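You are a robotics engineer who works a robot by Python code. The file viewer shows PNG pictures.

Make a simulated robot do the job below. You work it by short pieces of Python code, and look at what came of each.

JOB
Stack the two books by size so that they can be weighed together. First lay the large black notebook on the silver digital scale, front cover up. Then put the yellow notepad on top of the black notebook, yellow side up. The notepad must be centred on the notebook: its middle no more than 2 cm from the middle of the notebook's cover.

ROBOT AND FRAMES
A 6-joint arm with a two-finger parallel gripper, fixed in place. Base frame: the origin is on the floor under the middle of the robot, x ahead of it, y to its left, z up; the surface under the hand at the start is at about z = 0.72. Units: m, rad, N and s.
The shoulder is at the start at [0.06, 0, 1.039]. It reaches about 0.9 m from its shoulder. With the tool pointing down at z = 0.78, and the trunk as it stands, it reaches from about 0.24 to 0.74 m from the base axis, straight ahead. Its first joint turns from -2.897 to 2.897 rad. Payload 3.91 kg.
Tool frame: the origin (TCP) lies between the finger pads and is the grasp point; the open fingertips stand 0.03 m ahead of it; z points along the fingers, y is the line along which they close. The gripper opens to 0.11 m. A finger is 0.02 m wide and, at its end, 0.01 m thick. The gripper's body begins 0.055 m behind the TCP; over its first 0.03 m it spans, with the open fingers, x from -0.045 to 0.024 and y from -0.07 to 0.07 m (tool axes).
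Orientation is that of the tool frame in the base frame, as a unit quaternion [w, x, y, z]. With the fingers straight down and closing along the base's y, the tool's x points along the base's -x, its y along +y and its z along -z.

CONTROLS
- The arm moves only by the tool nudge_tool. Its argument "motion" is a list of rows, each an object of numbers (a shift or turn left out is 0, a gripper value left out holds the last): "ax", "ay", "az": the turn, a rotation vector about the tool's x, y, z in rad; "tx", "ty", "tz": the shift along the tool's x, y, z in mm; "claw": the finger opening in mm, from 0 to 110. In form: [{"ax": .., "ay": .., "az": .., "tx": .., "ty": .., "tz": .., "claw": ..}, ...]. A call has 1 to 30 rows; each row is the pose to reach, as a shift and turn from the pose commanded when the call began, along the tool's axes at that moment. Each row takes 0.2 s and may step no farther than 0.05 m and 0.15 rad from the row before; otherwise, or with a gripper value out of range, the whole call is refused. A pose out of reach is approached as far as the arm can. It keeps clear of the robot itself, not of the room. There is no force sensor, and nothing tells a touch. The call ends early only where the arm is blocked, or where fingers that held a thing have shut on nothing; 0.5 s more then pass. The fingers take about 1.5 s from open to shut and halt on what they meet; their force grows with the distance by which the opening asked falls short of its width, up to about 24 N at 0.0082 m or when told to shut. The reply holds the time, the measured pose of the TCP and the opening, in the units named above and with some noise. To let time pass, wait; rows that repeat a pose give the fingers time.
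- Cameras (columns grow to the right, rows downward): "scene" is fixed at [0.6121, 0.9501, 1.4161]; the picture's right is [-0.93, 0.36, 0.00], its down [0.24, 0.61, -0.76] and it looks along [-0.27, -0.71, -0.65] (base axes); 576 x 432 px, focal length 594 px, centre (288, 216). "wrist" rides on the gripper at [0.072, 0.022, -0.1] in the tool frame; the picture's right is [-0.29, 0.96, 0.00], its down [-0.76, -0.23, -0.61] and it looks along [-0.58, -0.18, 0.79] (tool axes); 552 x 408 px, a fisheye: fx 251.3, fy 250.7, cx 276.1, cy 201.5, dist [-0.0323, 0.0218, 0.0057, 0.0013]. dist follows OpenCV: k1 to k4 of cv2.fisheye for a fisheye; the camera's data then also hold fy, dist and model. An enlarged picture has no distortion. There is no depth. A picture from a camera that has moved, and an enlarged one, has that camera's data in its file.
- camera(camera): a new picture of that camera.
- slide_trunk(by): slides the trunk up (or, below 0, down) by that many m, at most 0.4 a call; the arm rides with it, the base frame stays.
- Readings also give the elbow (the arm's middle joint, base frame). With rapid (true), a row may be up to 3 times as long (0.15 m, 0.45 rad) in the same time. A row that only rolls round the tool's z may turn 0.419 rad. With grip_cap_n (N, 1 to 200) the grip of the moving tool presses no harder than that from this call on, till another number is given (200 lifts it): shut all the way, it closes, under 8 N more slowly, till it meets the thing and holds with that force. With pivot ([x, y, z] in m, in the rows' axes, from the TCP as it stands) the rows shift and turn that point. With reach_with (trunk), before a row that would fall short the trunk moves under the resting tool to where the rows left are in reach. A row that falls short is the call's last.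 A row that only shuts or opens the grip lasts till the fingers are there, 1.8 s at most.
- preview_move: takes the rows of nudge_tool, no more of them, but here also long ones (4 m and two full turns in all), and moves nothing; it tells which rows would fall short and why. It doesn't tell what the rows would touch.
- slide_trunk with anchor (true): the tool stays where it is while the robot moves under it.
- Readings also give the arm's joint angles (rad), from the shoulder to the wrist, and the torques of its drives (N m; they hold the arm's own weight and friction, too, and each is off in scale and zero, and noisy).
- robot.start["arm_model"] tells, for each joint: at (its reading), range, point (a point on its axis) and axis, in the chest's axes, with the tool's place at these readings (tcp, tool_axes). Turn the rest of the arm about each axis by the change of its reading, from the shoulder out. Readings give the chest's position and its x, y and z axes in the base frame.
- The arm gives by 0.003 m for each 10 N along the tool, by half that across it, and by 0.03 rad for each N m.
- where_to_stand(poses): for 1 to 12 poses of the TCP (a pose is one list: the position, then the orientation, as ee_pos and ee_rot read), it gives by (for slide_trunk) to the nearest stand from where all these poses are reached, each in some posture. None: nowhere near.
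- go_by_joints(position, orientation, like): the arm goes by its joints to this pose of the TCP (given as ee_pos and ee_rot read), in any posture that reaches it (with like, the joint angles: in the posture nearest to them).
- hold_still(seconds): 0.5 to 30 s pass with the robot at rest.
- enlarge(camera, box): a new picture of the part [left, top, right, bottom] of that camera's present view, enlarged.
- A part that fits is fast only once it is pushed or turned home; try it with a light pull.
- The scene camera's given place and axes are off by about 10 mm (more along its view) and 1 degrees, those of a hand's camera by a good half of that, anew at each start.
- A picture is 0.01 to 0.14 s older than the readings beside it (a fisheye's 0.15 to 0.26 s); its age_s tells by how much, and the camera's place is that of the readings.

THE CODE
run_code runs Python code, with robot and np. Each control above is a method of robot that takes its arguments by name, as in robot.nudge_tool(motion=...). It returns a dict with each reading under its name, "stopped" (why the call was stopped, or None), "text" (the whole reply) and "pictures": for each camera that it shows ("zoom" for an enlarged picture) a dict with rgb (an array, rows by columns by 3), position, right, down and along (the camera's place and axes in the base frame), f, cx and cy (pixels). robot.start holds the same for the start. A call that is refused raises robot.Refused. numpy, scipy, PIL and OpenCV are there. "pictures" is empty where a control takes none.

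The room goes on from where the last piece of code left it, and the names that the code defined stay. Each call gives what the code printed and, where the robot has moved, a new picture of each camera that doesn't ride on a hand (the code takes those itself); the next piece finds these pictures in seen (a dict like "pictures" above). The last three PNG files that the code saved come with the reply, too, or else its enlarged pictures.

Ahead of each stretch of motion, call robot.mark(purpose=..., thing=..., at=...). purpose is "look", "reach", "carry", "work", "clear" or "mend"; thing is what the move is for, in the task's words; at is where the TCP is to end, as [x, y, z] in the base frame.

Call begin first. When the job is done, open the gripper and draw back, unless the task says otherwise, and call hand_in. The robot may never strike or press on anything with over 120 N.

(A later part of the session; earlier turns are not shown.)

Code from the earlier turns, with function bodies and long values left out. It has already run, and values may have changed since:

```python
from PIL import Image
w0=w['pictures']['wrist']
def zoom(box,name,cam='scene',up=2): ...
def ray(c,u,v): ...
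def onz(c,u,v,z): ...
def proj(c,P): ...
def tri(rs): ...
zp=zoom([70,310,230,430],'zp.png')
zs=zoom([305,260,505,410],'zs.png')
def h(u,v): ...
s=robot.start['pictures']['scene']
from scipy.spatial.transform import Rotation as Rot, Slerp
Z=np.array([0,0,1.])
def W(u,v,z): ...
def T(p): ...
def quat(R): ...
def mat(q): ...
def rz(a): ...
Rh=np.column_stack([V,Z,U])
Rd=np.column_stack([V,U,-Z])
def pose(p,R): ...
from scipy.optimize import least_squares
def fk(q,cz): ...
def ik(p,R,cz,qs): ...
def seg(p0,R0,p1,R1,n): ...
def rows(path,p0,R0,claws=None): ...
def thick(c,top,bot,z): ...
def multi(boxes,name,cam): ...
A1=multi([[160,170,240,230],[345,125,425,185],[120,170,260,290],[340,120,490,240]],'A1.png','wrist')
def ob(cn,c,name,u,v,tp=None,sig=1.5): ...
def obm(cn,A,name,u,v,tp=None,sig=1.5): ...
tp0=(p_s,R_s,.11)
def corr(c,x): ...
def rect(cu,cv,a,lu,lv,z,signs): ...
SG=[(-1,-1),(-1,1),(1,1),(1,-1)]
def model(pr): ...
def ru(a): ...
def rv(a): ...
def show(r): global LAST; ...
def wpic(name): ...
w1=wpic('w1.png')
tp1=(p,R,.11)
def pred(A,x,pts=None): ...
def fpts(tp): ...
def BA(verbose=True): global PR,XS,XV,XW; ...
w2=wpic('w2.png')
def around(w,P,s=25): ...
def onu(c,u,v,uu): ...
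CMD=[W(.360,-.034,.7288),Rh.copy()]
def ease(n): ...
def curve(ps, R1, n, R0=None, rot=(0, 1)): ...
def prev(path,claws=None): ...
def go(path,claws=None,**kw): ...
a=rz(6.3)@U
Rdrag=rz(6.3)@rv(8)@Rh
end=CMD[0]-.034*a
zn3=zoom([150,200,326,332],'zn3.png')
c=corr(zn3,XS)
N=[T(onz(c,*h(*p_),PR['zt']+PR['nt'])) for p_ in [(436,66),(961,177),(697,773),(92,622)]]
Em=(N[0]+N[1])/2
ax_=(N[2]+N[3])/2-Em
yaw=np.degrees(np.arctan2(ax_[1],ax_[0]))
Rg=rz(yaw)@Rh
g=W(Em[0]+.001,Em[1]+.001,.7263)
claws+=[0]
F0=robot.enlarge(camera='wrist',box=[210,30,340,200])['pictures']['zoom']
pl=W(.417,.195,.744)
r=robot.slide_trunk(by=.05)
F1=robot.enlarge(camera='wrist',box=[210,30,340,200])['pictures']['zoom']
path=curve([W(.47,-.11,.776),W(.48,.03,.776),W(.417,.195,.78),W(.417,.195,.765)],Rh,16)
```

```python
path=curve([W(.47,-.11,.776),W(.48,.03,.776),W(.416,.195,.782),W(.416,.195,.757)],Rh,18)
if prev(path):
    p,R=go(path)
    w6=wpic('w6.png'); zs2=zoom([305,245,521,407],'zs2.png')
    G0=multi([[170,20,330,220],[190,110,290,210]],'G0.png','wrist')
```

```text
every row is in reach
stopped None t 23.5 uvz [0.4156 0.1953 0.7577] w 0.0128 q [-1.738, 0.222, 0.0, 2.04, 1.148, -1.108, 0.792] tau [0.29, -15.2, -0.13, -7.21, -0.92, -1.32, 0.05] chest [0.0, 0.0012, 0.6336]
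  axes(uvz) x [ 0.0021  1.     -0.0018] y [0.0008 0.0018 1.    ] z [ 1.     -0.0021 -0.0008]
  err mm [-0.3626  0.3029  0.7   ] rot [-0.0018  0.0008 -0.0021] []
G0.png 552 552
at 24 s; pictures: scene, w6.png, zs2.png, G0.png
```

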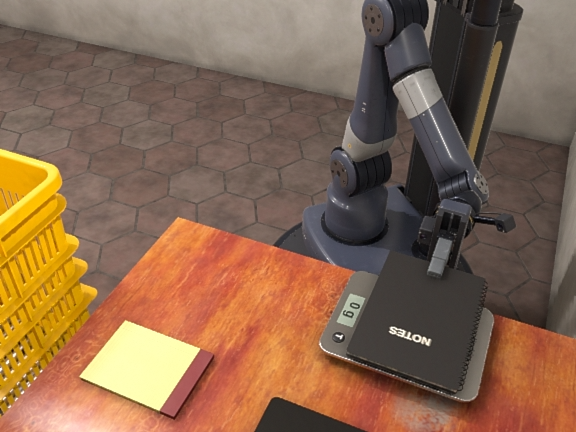

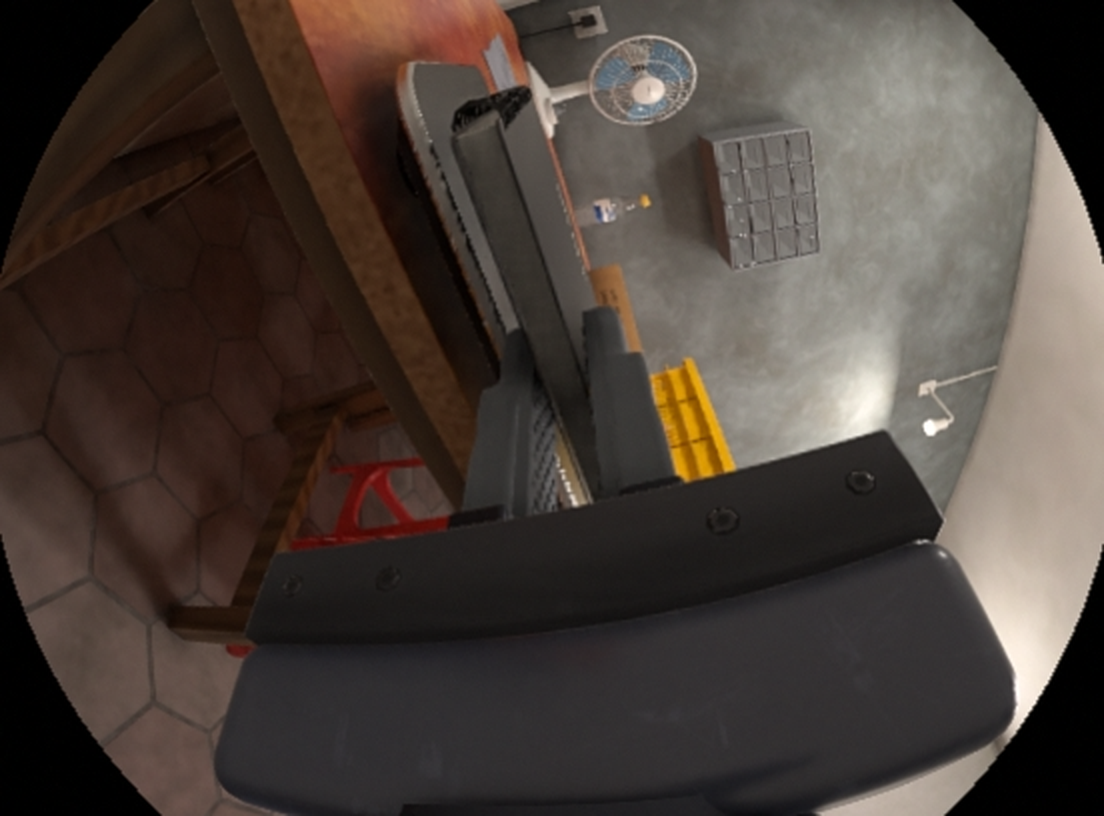

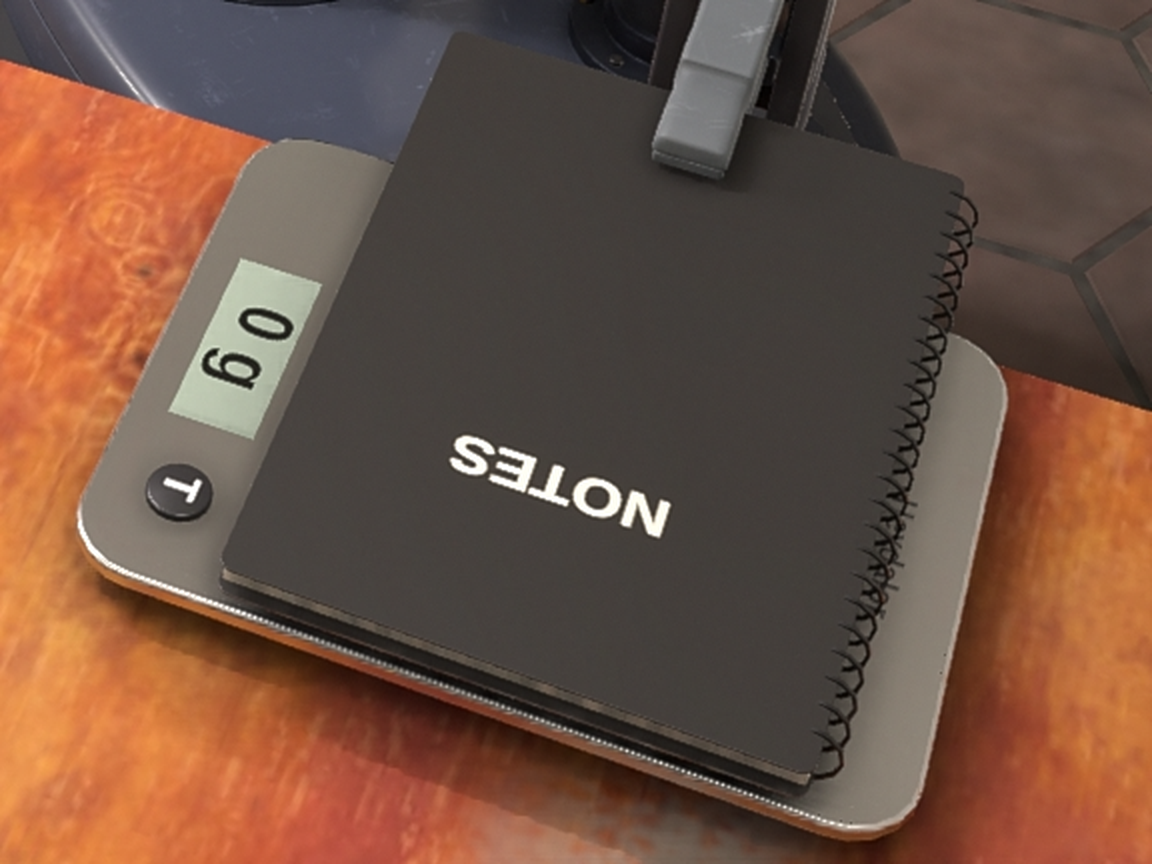

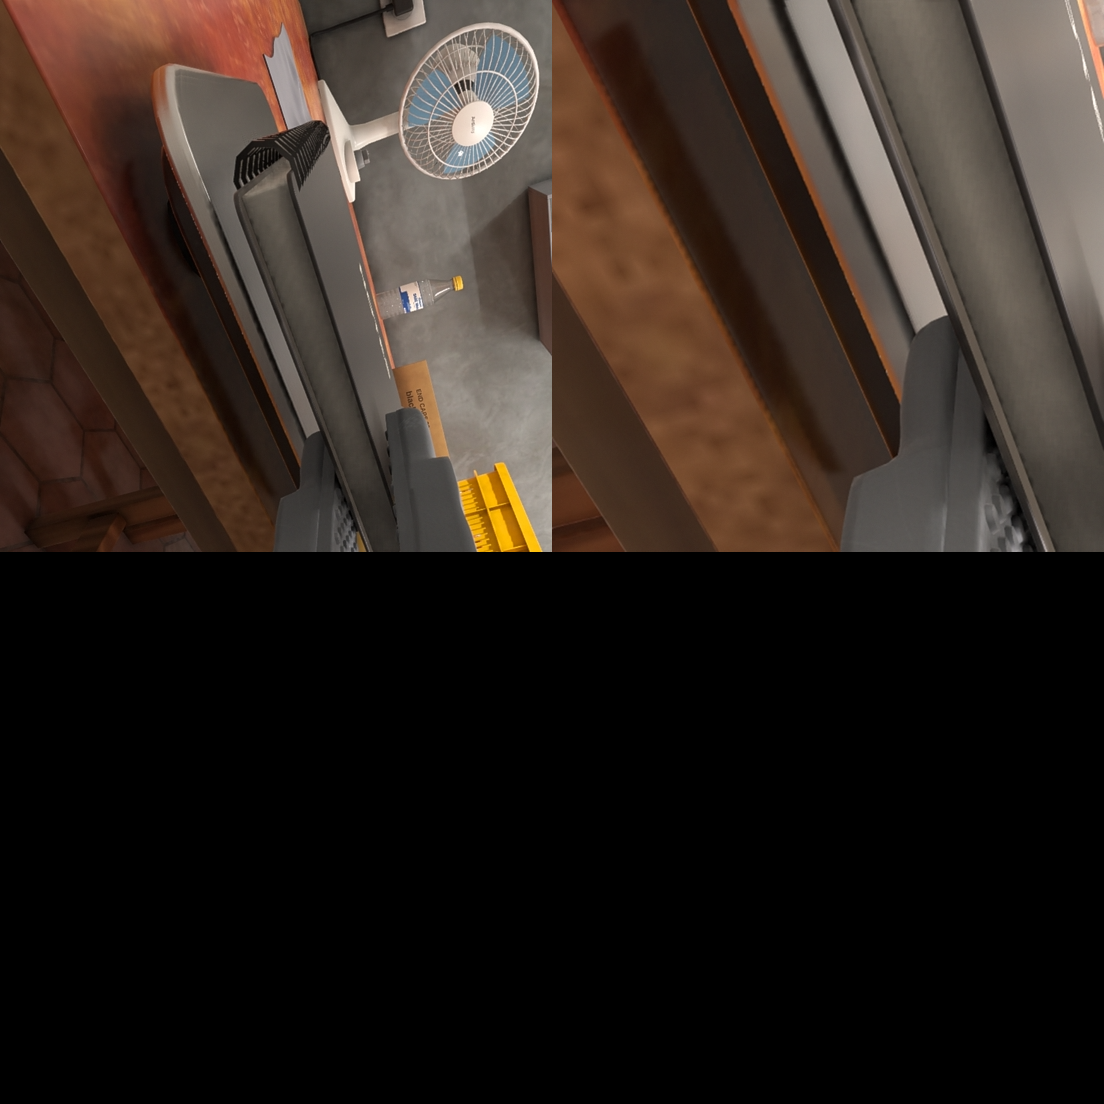

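```python
c=corr(G0[1],XW)
print('table edge',[T(onu(c,u-552,v,.4407)) for u,v in [(556,10),(690,255),(830,520)]])
for uu in (.448,.451,.454): print('scale top rim',uu,[T(onu(c,u-552,v,uu)) for u,v in [(768,2),(908,325)]],'low',T(onu(c,730-552,2,uu)))
c=corr(zs2,XS)
for zz in (.764,.767):
    print('finger',[T(onz(c,*h(*p_),zz)) for p_ in [(653,160),(721,181)]],'nb',[T(onz(c,*h(*p_),zz)) for p_ in [(455,28),(964,178),(812,776),(217,563)]])
print('rim',[T(onz(corr(zs,XS),*h(*p_),zz)) for p_ in [(720,178)] for zz in (.7385,.7417)])
```

```text
table edge [array([0.4407, 0.253 , 0.7219]), array([0.4407, 0.2258, 0.7228]), array([0.4407, 0.1873, 0.7234])]
scale top rim 0.448 [array([0.448 , 0.2462, 0.7397]), array([0.448 , 0.2071, 0.7405])] low [0.448  0.2473 0.736 ]
scale top rim 0.451 [array([0.451 , 0.2456, 0.7389]), array([0.451 , 0.2056, 0.7397])] low [0.451  0.2467 0.7352]
scale top rim 0.454 [array([0.454 , 0.2449, 0.7381]), array([0.454 , 0.204 , 0.7389])] low [0.454  0.2461 0.7343]
finger [array([0.4431, 0.1828, 0.764 ]), array([0.4435, 0.2021, 0.764 ])] nb [array([0.4136, 0.1172, 0.764 ]), array([0.4151, 0.2642, 0.764 ]), array([0.6241, 0.2624, 0.764 ]), array([0.6223, 0.1153, 0.764 ])]
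finger [array([0.4461, 0.183 , 0.767 ]), array([0.4465, 0.2022, 0.767 ])] nb [array([0.4168, 0.1177, 0.767 ]), array([0.4183, 0.264 , 0.767 ]), array([0.6263, 0.2623, 0.767 ]), array([0.6245, 0.1158, 0.767 ])]
rim [array([0.4486, 0.1922, 0.7385]), array([0.4517, 0.1923, 0.7417])]
at 24 s; pictures: none, as the robot has not moved
```

```python
p,R=go(curve([W(.416,.195,.7455)],Rh,4))
zs3=zoom([305,245,521,407],'zs3.png')
G1=multi([[170,20,330,220],[190,110,290,210]],'G1.png','wrist')
```

```text
stopped None t 24.8 uvz [0.4156 0.1933 0.745 ] w 0.0128 q [-1.737, 0.25, 0.0, 2.061, 1.124, -1.129, 0.843] tau [0.41, -14.85, -0.15, -6.67, -0.97, -1.5, 0.07] chest [0.0, 0.0013, 0.6336]
  axes(uvz) x [0.0014 1.     0.    ] y [0. 0. 1.] z [ 1.     -0.0014  0.    ]
  err mm [-0.4333 -1.7477 -0.5   ] rot [-0.     -0.     -0.0014] []
G1.png 552 552
at 25 s; pictures: scene, zs3.png, G1.png
```

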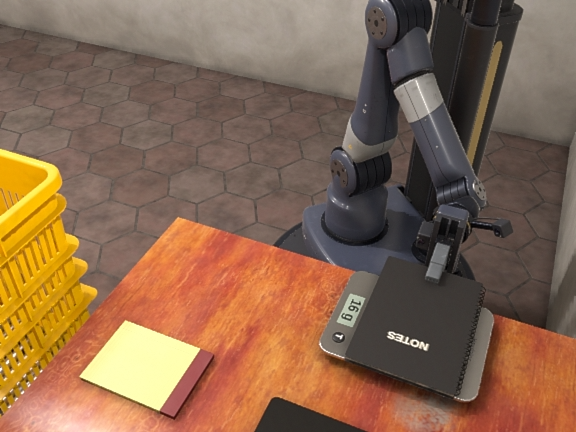

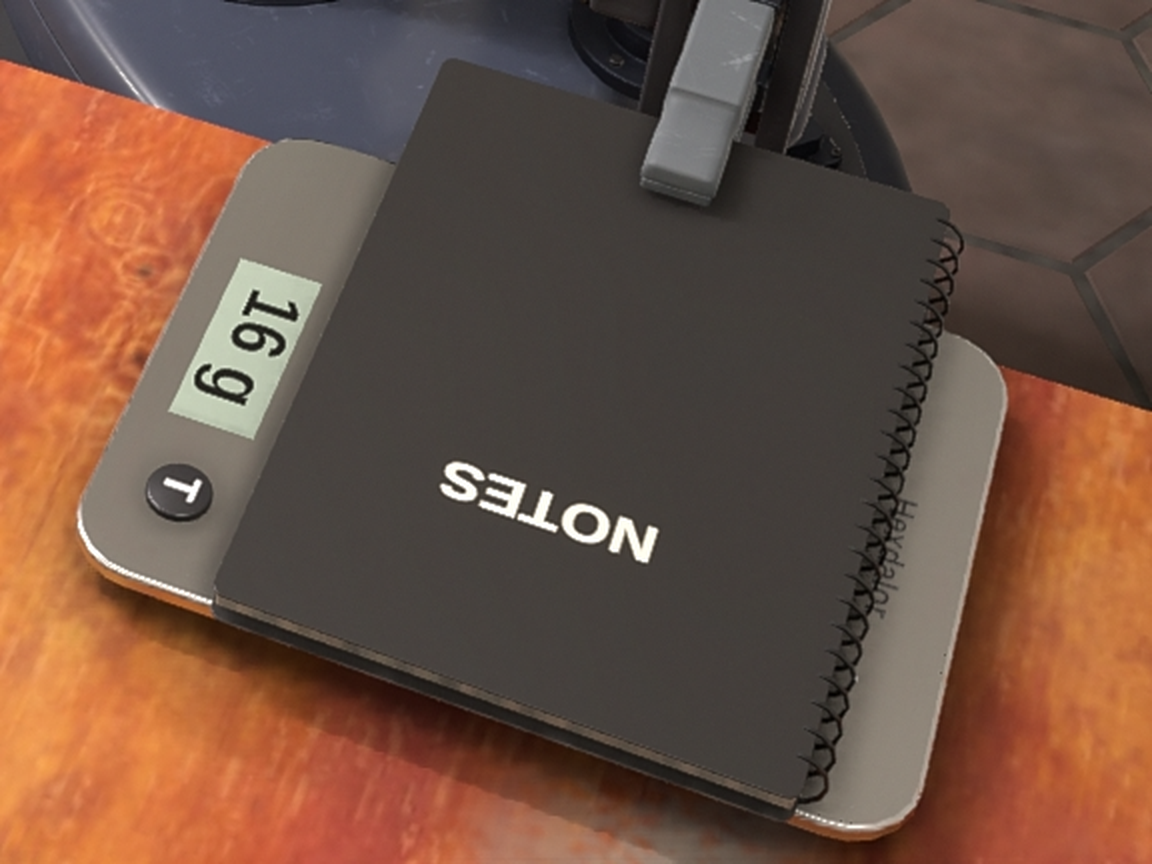

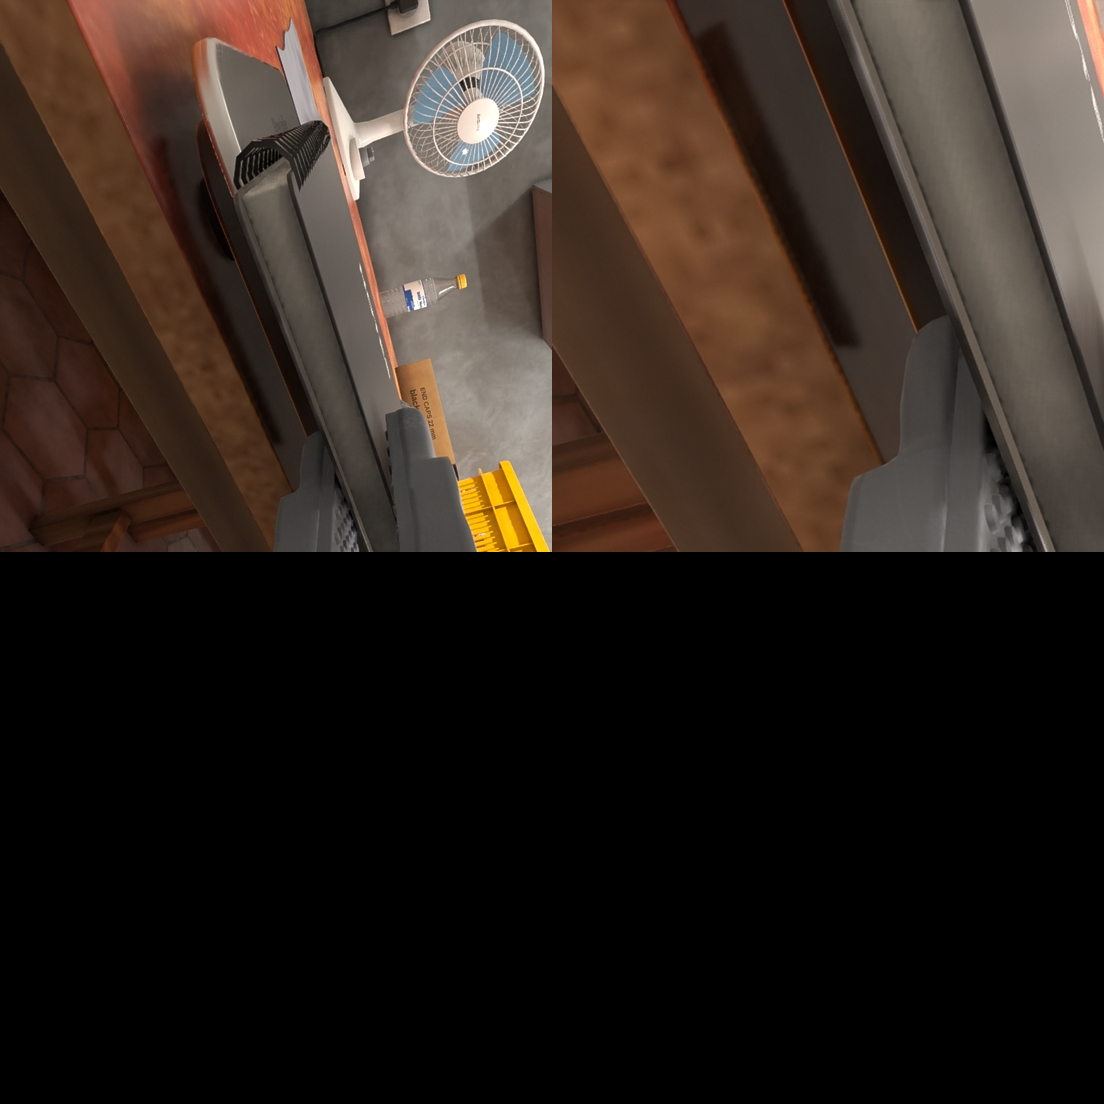

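```python
out=W(.368,.195,.7455)
path=[(CMD[0].copy(),Rh)]+curve([out],Rh,6); claws=[21,21,21,21,40,75,110]
if prev(path,claws):
    robot.mark(purpose='clear',thing='large black notebook',at=[float(x) for x in out])
    p,R=go(path,claws)
    zs4=zoom([305,245,521,407],'zs4.png'); zp3=zoom([70,310,230,430],'zp3.png')
```

```text
every row is in reach
stopped None t 27.3 uvz [0.3688 0.1945 0.7461] w 0.1101 q [-1.88, 0.194, 0.0, 2.129, 1.229, -1.234, 0.812] tau [-0.01, -10.96, -0.28, -5.51, -0.52, -0.75, 0.05] chest [0.0, 0.0011, 0.6336]
  axes(uvz) x [ 0.0014  1.     -0.0041] y [-0.0048  0.0041  1.    ] z [ 1.     -0.0013  0.0048]
  err mm [ 0.8269 -0.5456  0.6   ] rot [-0.0041 -0.0048 -0.0014] []
at 27 s; pictures: scene, zs4.png, zp3.png
```

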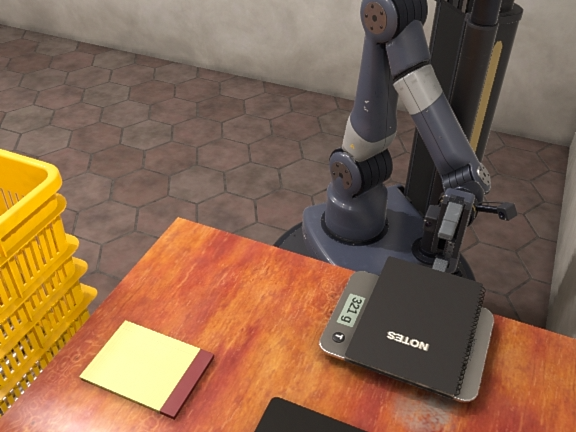

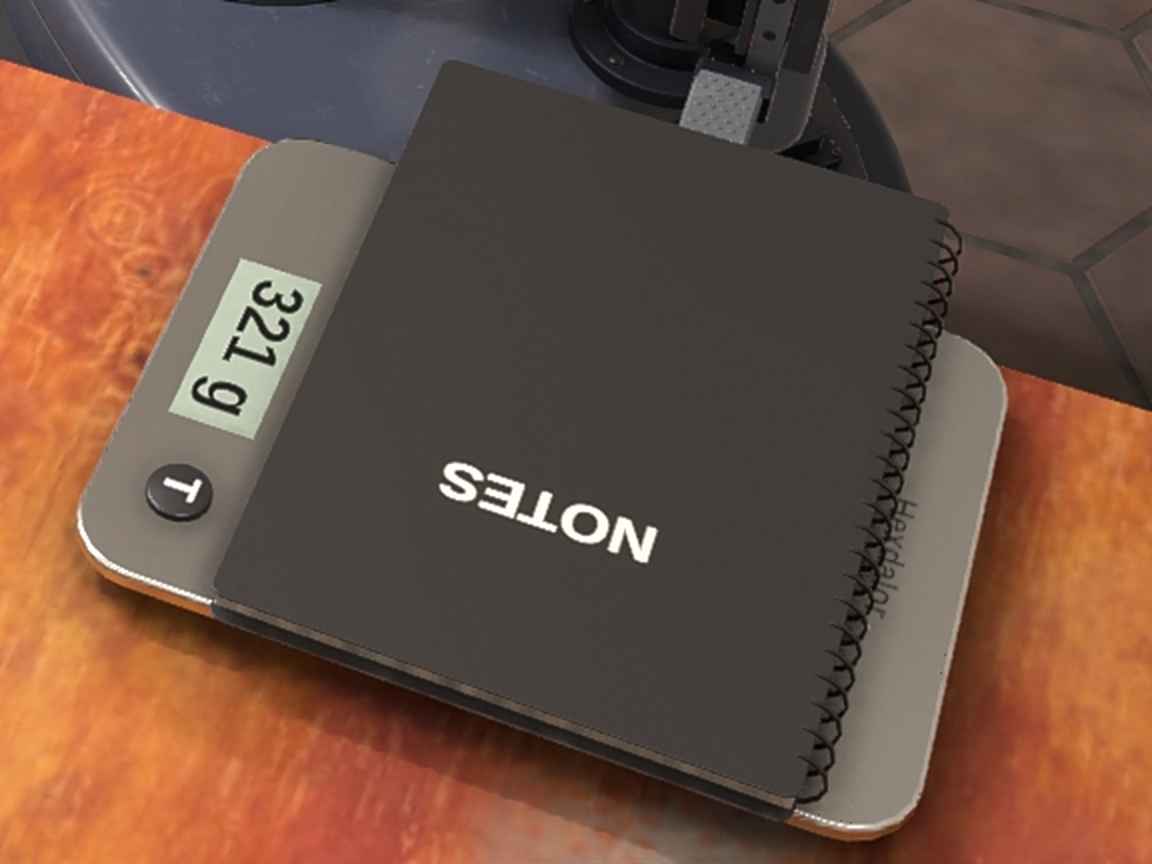

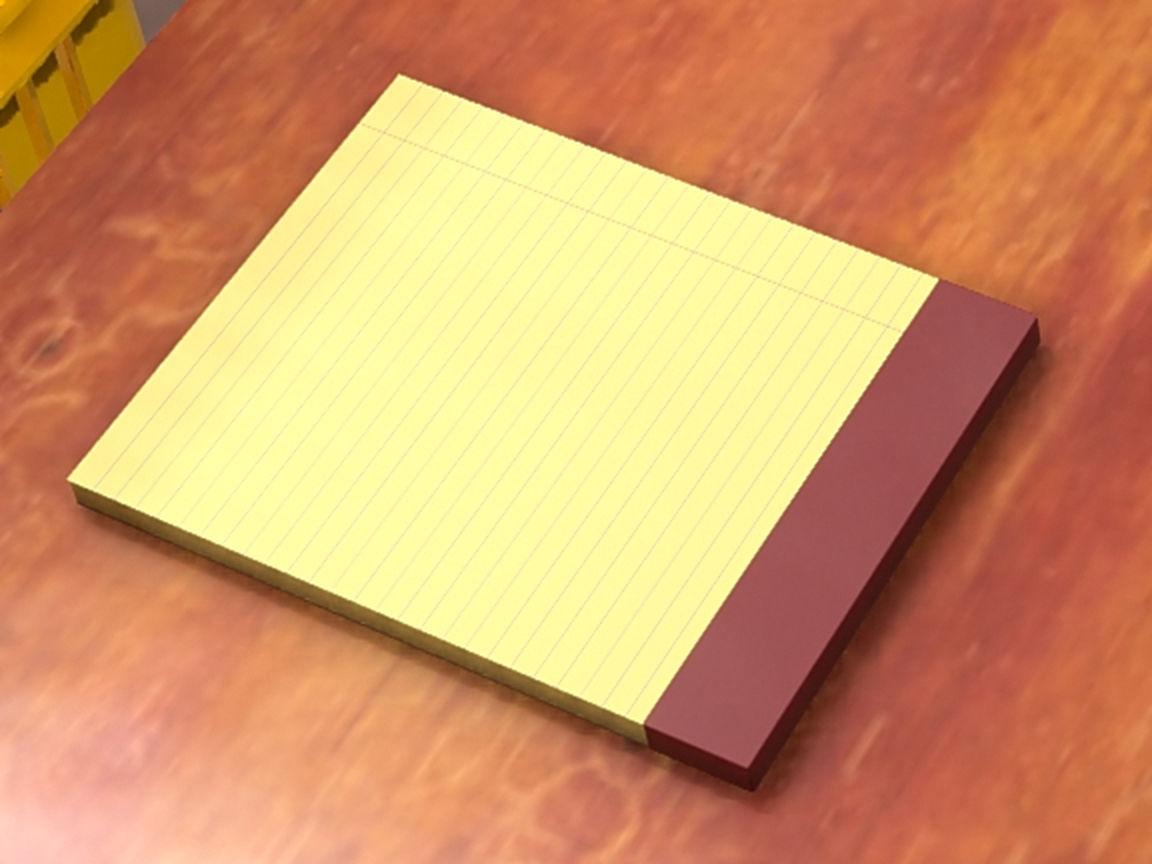

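```python
print('basket',T(tri([ray(corr(w1,XW),*h(607,267)),ray(corr(w2,XW),*h(678,248))])[0]))
print([T(onz(corr(s,XS),*h(122,360),zz)) for zz in (.8,.85,.9)])
cz=.6336+.335; qa=np.array(LAST['joint angles'])
Rp=rz(-.2)@Rd; hov=W(.728,-.127,.785)
qb,e=ik(hov,Rp,cz,np.array([-.66,1.4,0,.3,0,1.4,1.44])); print(qb,e)
for zz in (.77,.752): print(ik(W(.728,-.127,zz),Rp,cz,qb))
for t in np.arange(0,11)/10:
    P,RR,pts=fk(qa+(qb-qa)*t,cz); print(T(P),T(RR[:,2]),T(pts[3]),T(pts[5]))
```

```text
basket [ 1.2276 -0.358   0.9035]
[array([ 0.5088, -0.4331,  0.8   ]), array([ 0.5569, -0.3787,  0.85  ]), array([ 0.605 , -0.3242,  0.9   ])]
[-0.6628  1.4551  0.      0.1792 -0.0004  1.5082  1.4517] 8.741789387821794e-09
(array([-0.6628,  1.4745,  0.    ,  0.1841, -0.0005,  1.484 ,  1.4517]), np.float64(8.689536463938651e-12))
(array([-0.6628,  1.5011,  0.    ,  0.1829, -0.0005,  1.4586,  1.4517]), np.float64(4.329508951234631e-09))
[0.3682 0.1934 1.0818] [ 1.     -0.001   0.0063] [ 0.06   -0.0064  1.3317] [0.1632 0.1936 1.0805]
[0.4281 0.2585 1.0729] [ 0.9862  0.1472 -0.0764] [0.0898 0.0285 1.3238] [0.2259 0.2284 1.0886]
[0.4908 0.3063 1.0598] [ 0.9467  0.2807 -0.1583] [0.127  0.0552 1.3102] [0.2967 0.2488 1.0922]
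[0.5541 0.3324 1.0399] [ 0.8873  0.3866 -0.2516] [0.1695 0.072  1.2912] [0.3722 0.2532 1.0914]
[0.6154 0.3337 1.012 ] [ 0.8135  0.4538 -0.3637] [0.2146 0.0779 1.267 ] [0.4486 0.2407 1.0865]
[0.6714 0.3085 0.9763] [ 0.7286  0.4739 -0.4945] [0.2597 0.0727 1.2382] [0.522  0.2114 1.0777]
[0.7183 0.257  0.9349] [ 0.6316  0.4427 -0.6365] [0.3019 0.0567 1.205 ] [0.5888 0.1662 1.0653]
[0.7514 0.1814 0.891 ] [ 0.5172  0.3629 -0.7751] [0.3387 0.031  1.1681] [0.6454 0.107  1.0499]
[0.7663 0.0867 0.8488] [ 0.3773  0.2465 -0.8927] [ 0.3679 -0.0029  1.128 ] [0.6889 0.0362 1.0318]
[ 0.759  -0.0194  0.8124] [ 0.205   0.1155 -0.9719] [ 0.3877 -0.0428  1.0854] [ 0.7169 -0.043   1.0117]
[ 0.728 -0.127  0.785] [ 0.  0. -1.] [ 0.3969 -0.0863  1.0409] [ 0.7279 -0.127   0.99  ]
at 27 s; pictures: none, as the robot has not moved
```

```python
robot.mark(purpose='reach',thing='yellow notepad',at=[float(x) for x in W(.728,-.127,.752)])
r=robot.slide_trunk(by=.33); p,R=show(r); CMD[0]=CMD[0]+.33*Z
cz=r['chest position'][2]; qa,_=ik(CMD[0],CMD[1],cz,np.array(r['joint angles']))
qb,e=ik(hov,Rp,cz,qb)
path=[];last=CMD
for t in ease(24):
    f=np.full(7,t); f[[0,4,6]]=1-(1-t)**np.array([2.6,2.2,2.0])
    P,RR,pts=fk(qa+(qb-qa)*f,cz); RR=Rot.from_matrix(RR).as_matrix(); path.append((P,RR))
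    print(T(P),T(RR[:,2]),round(np.linalg.norm(P-last[0]),3),round(Rot.from_matrix(RR@last[1].T).magnitude(),3),(qa+(qb-qa)*f)[4:6]); last=(P,RR)
path[-1]=(hov,Rp)
prev(path)
```

```text
stopped None t 31.9 uvz [0.37   0.1937 1.0745] w 0.1101 q [-1.88, 0.194, 0.0, 2.131, 1.227, -1.234, 0.813] tau [-0.3, -11.98, -0.26, -5.66, -0.52, -0.84, 0.04] chest [-0.0007, -0.0, 0.9639]
  axes(uvz) x [ 0.0001  1.     -0.0028] y [-0.0042  0.0028  1.    ] z [ 1.     -0.      0.0042]
[0.3733 0.1964 1.0761] [1.     0.0029 0.0004] 0.006 0.006 [ 1.2214 -1.2172]
[0.3886 0.2001 1.0777] [0.9999 0.0115 0.0013] 0.016 0.016 [ 1.1823 -1.1771]
[0.4133 0.2043 1.0798] [0.9997 0.0255 0.0011] 0.025 0.022 [ 1.1213 -1.1131]
[0.4465 0.2071 1.0815] [ 0.999   0.0443 -0.0027] 0.033 0.026 [ 1.0427 -1.0276]
[0.4865 0.206  1.0817] [ 0.9977  0.0669 -0.0138] 0.04 0.028 [ 0.9507 -0.9231]
[0.5314 0.1991 1.079 ] [ 0.9951  0.0913 -0.0368] 0.046 0.034 [ 0.8498 -0.8018]
[0.5786 0.185  1.0722] [ 0.9905  0.1144 -0.076 ] 0.05 0.046 [ 0.7442 -0.6663]
[0.6251 0.1631 1.0604] [ 0.9821  0.1325 -0.134 ] 0.053 0.062 [ 0.638  -0.5188]
[0.6682 0.134  1.0435] [ 0.9671  0.142  -0.211 ] 0.055 0.08 [ 0.5346 -0.3618]
[0.7057 0.0992 1.0219] [ 0.9423  0.1405 -0.3039] 0.056 0.097 [ 0.4371 -0.1976]
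[0.7359 0.0609 0.9965] [ 0.9044  0.1275 -0.4073] 0.055 0.111 [ 0.3478 -0.0287]
[0.7581 0.0218 0.969 ] [ 0.8512  0.1052 -0.5142] 0.053 0.122 [0.2685 0.1426]
[ 0.7726 -0.0154  0.9407] [ 0.7825  0.0772 -0.6179] 0.049 0.128 [0.2002 0.314 ]
[ 0.78   -0.0484  0.9133] [ 0.7     0.0481 -0.7125] 0.044 0.129 [0.1433 0.4829]
[ 0.7816 -0.0757  0.8876] [ 0.6074  0.0221 -0.7941] 0.038 0.127 [0.0978 0.6471]
[ 0.7788 -0.0967  0.8645] [ 0.5093  0.0019 -0.8606] 0.031 0.121 [0.063  0.8041]
[ 0.7729 -0.1114  0.8445] [ 0.4103 -0.011  -0.9119] 0.026 0.113 [0.0376 0.9515]
[ 0.7651 -0.1206  0.8276] [ 0.315  -0.0171 -0.9489] 0.021 0.103 [0.0204 1.0871]
[ 0.7564 -0.1256  0.8138] [ 0.2274 -0.0176 -0.9736] 0.017 0.091 [0.0096 1.2083]
[ 0.7477 -0.1276  0.803 ] [ 0.1506 -0.0144 -0.9885] 0.014 0.078 [0.0036 1.3129]
[ 0.7399 -0.128   0.7949] [ 0.0875 -0.0095 -0.9961] 0.011 0.064 [0.0008 1.3983]
[ 0.7336 -0.1276  0.7894] [ 0.0401 -0.0047 -0.9992] 0.008 0.048 [-0.0002  1.4623]
[ 0.7295 -0.1272  0.7861] [ 0.0103 -0.0013 -0.9999] 0.005 0.03 [-0.0004  1.5025]
[ 0.728 -0.127  0.785] [ 0.  0. -1.] 0.002 0.01 [-0.0004  1.5164]
every row is in reach
at 32 s; pictures: scene
```

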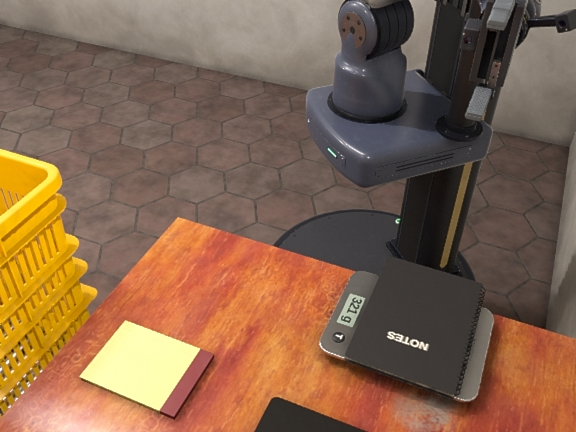

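```python
hov=W(.728,-.127,.772); qb,e=ik(hov,Rp,cz,qb)
path=[]
for t in ease(28):
    f=np.full(7,t); f[[0,4,6]]=1-(1-t)**np.array([2.6,2.2,2.0])
    P,RR,pts=fk(qa+(qb-qa)*f,cz); path.append((P,Rot.from_matrix(RR).as_matrix()))
path[-1]=(hov,Rp)
if prev(path):
    p,R=go(path)
    w7=wpic('w7.png'); zp4=zoom([60,285,236,417],'zp4.png')
    for k,P in model(PR).items():
        if k[0]=='p': print(k,proj(corr(w7,XW),P))
```

```text
every row is in reach
stopped None t 38.9 uvz [ 0.7309 -0.1281  0.7724] w 0.1101 q [-0.661, 1.463, 0.0, 0.18, 0.003, 1.497, 1.445] tau [0.06, -38.79, -0.2, -7.26, -0.04, -0.05, 0.09] chest [0.0, 0.0021, 0.964]
  axes(uvz) x [0.0005 1.     0.0011] y [ 1.     -0.0005 -0.0026] z [-0.0026  0.0011 -1.    ]
  err mm [ 2.9363 -1.057   0.4   ] rot [0.0011 0.0026 0.003 ] []
p0 [245.634  252.8026]
p1 [162.8607  91.5037]
p2 [334.3042  35.6292]
p3 [364.9075 227.2358]
at 39 s; pictures: scene, w7.png, zp4.png
```

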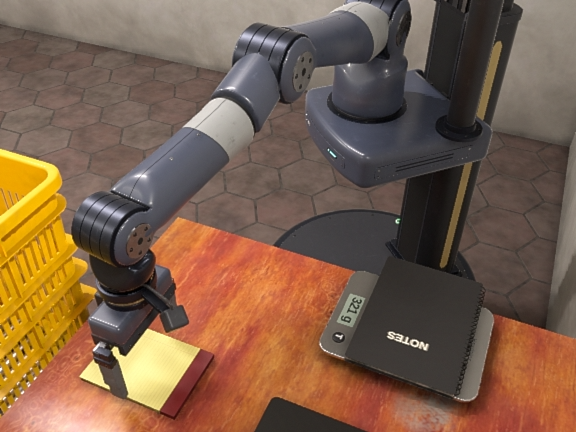

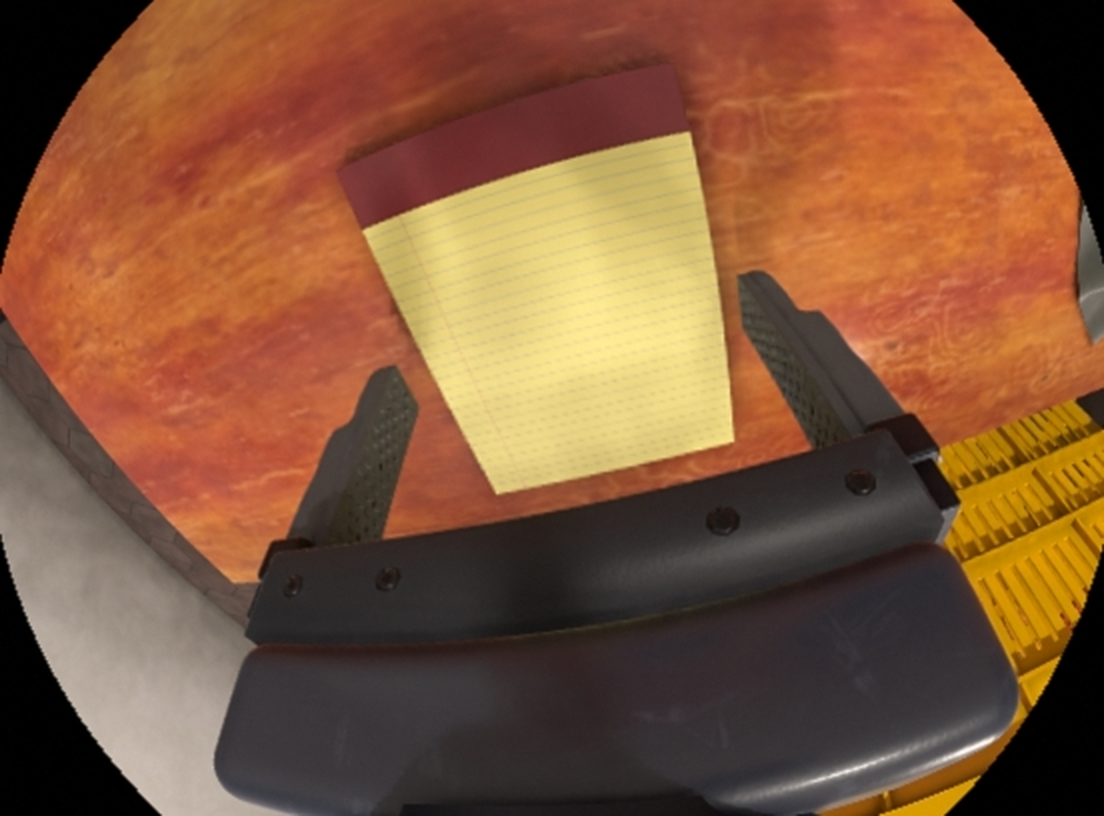

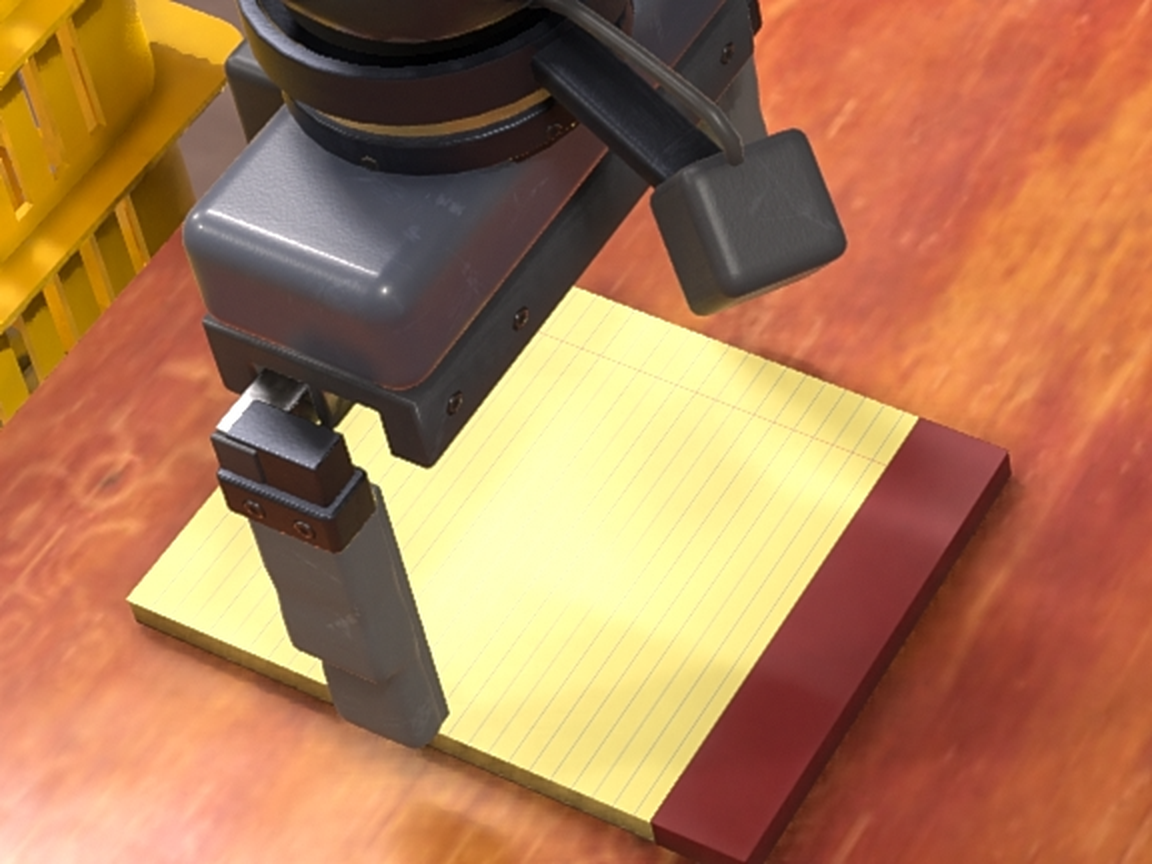

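```python
tp7=(p,R,.11)
def bx(u,v,s=24): return [int(u-s),int(v-s),int(u+s),int(v+s)]
H0=multi([bx(249,240),bx(175,100),bx(340,48),bx(367,220)],'H0.png','wrist')
H1=multi([bx(200,195),bx(370,150)],'H1.png','wrist')
```

```text
H0.png 552 552
H1.png 552 552
at 39 s; pictures: H0.png, H1.png
```

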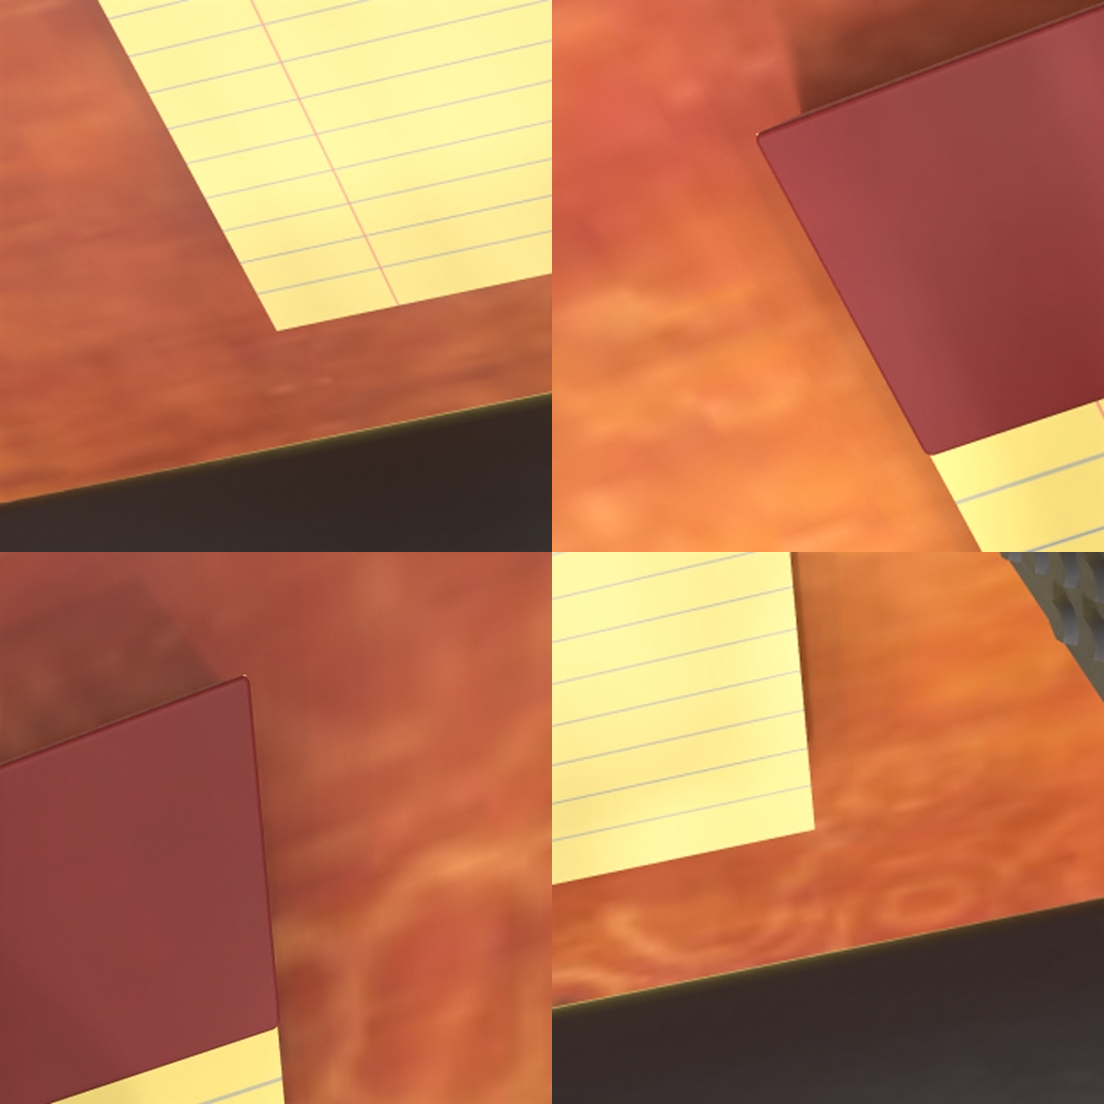

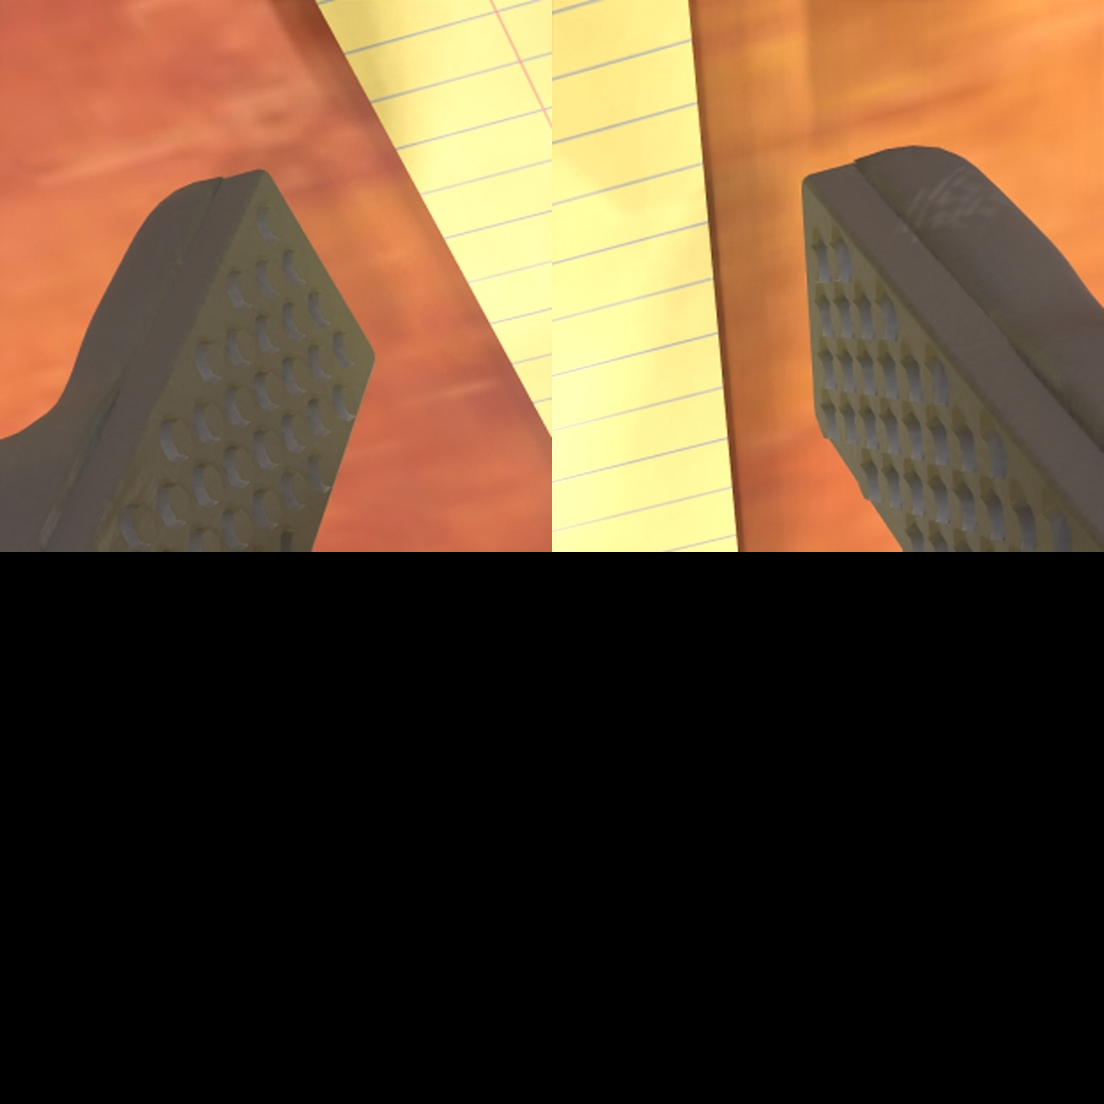

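```python
def pick(A,u,v):
    H,Wd=A[0]['rgb'].shape[:2]; i=int(u>=Wd)+2*int(v>=H); return corr(A[i],XW),np.array([u-Wd*(i%2),v-H*(i//2)],float)
def padpose(A,uvs,tp,dims):
    ob_=[pick(A,*x) for x in uvs]
    def f(x):
        Rr=Rot.from_rotvec(x[3:]).as_matrix()
        return np.concatenate([proj(c,tp[0]+tp[1]@(x[:3]+Rr@np.array([sv*dims[1]/2,su*dims[0]/2,0])))-uv for (c,uv),(su,sv) in zip(ob_,SG)])
    r=least_squares(f,[0,0,.04,0,0,0],x_scale='jac'); return r.x,np.abs(r.fun).max()
uvs=[(276,331),(755,133),(249,674),(815,829)]
for dims in ((.105,.148),(.1039,.1461)): print(dims,padpose(H0,uvs,tp7,dims))
for zz in (.727,.728,.730):
    P=[T(onz(c,*uv,zz)) for c,uv in [pick(H0,*x) for x in uvs]]; print(zz,np.mean(P,0),[round(np.linalg.norm(P[i]-P[(i+1)%4]),4) for i in range(4)])
pred(H1,XW,fpts(tp7))
print(robot.camera(camera='wrist')['pictures']['wrist']['position'],H0[0]['position'])
```

```text
(0.105, 0.148) (array([ 0.0017, -0.0002,  0.0464,  0.0005,  0.0033,  0.0037]), np.float64(0.5529568885565368))
(0.1039, 0.1461) (array([0.0027, 0.    , 0.0447, 0.0002, 0.0014, 0.0036]), np.float64(0.6765872163578592))
0.727 [ 0.7307 -0.1256  0.727 ] [np.float64(0.1468), np.float64(0.1045), np.float64(0.1465), np.float64(0.1042)]
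0.728 [ 0.7309 -0.1251  0.728 ] [np.float64(0.1458), np.float64(0.1038), np.float64(0.1455), np.float64(0.1035)]
0.73 [ 0.7311 -0.1241  0.73  ] [np.float64(0.1438), np.float64(0.1024), np.float64(0.1435), np.float64(0.1021)]
('f', 1, -1) [276.3 196.5]; ('f', -1, -1) [388.1 384.4]; ('f', 1, 1) [813.  206.4]; ('f', -1, 1) [827.6 448.3]; 
[0.5727 0.4922 0.8726] [0.5727 0.4922 0.8726]
at 39 s; pictures: none, as the robot has not moved
```

```python
def nrm(c,u,v): return np.array([(u-c['cx'])/c['f'],(v-c['cy'])/c['f']])
print(nrm(A1[0],276,162),nrm(H1[0],263,167)); print(nrm(A1[1],146,198),nrm(H1[1],249,176))
def rel(c,tp): 
    M=np.column_stack([c['right'],c['down'],c['along']]); return tp[1].T@(c['position']-tp[0]),tp[1].T@M
for c,tp in ((w0,tp0),(w1,tp1),(w7,tp7)): print(rel(c,tp)[0],rel(c,tp)[1][:,2])
# scene camera: fingertip relative to the notepad
c=corr(zp4,XS)
print(proj(c,fpts(tp7)[('f',1,1)])*2+.5)
J=multi([[100,370,148,406]],'J.png','scene'); pred(J,XS,fpts(tp7))
```

```text
[-0.3246 -0.0806] [-0.3243 -0.0807]
[ 0.3954 -0.2766] [ 0.3958 -0.2753]
[ 0.0698  0.0221 -0.101 ] [-0.583  -0.1761  0.7932]
[ 0.0722  0.0217 -0.1001] [-0.5816 -0.1775  0.7939]
[ 0.0713  0.0218 -0.1002] [-0.5787 -0.1762  0.7963]
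[441.2385 736.4045]
J.png 432 576
('f', 1, 1) [327.9 329.1]; ('f', -1, 1) [176.1 265.5];
at 39 s; pictures: J.png
```

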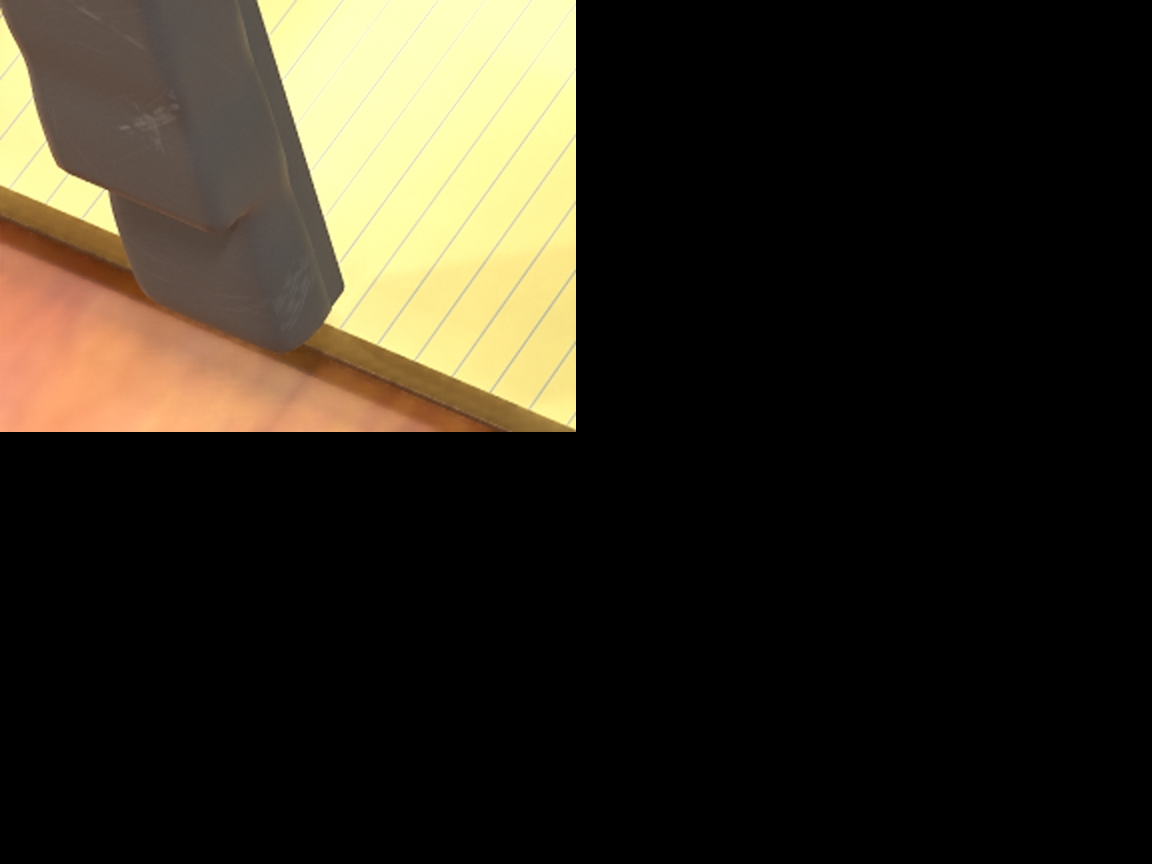

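```python
cw=corr(w0,XW); CP,CM=rel(cw,tp0)
def toolcam(c):
    d=dict(c); d['position']=CP; d['right'],d['down'],d['along']=CM.T; return d
def padpose(A,uvs,dims):
    ob_=[(toolcam(c),uv) for c,uv in [pick(A,*x) for x in uvs]]
    def f(x):
        Rr=Rot.from_rotvec(x[3:]).as_matrix()
        return np.concatenate([proj(c,x[:3]+Rr@np.array([sv*dims[1]/2,su*dims[0]/2,0]))-uv for (c,uv),(su,sv) in zip(ob_,SG)])
    r=least_squares(f,[0,0,.04,0,0,0],x_scale='jac'); return r.x,np.abs(r.fun).max()
cz_=corr(zp,XS); cj=corr(J[0],XS)
for k in (.98,.99,1.0,1.01,1.02):
    dims=(.105*k,.1477*k); x,e=padpose(H0,uvs,dims)
    def f(y): return np.concatenate([proj(cz_,P)-np.array(h(*uv)) for P,uv in zip(rect(y[0],y[1],y[2],dims[0],dims[1],y[3],SG),[(400,74),(1037,316),(750,768),(68,480)])])
    y=least_squares(f,[.728,-.128,0,.73],x_scale='jac').x
    ft=Rot.from_rotvec(x[3:]).as_matrix().T@(np.array([PR['fw'],.055,PR['fl']])-x[:3])
    Pw=W(y[0],y[1],y[3])+rz(y[2])@Rd@ft
    print(k,x,round(e,2),'tip above pad',-ft[2].round(4),y,proj(cj,Pw),'obs (345,288)')
```

```text
0.98 [ 0.0012  0.0005  0.0421  0.0004 -0.0037  0.0033] 0.5 tip above pad 0.0131 [ 0.7309 -0.1249 -0.2001  0.7372] [335.0104 293.3586] obs (345,288)
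0.99 [ 0.0004  0.0004  0.0436  0.0004 -0.0037  0.0033] 0.5 tip above pad 0.0146 [ 0.7272 -0.1285 -0.2001  0.7303] [340.407  285.5605] obs (345,288)
1.0 [-0.0004  0.0002  0.0451  0.0004 -0.0037  0.0033] 0.5 tip above pad 0.0161 [ 0.7234 -0.1322 -0.2001  0.7235] [345.7071 277.902 ] obs (345,288)
1.01 [-0.0012  0.      0.0466  0.0004 -0.0037  0.0033] 0.5 tip above pad 0.0176 [ 0.7197 -0.1358 -0.2001  0.7166] [350.9131 270.3794] obs (345,288)
1.02 [-0.002  -0.0002  0.0481  0.0004 -0.0037  0.0033] 0.5 tip above pad 0.019 [ 0.716  -0.1394 -0.2001  0.7098] [356.0275 262.989 ] obs (345,288)
at 39 s; pictures: none, as the robot has not moved
```

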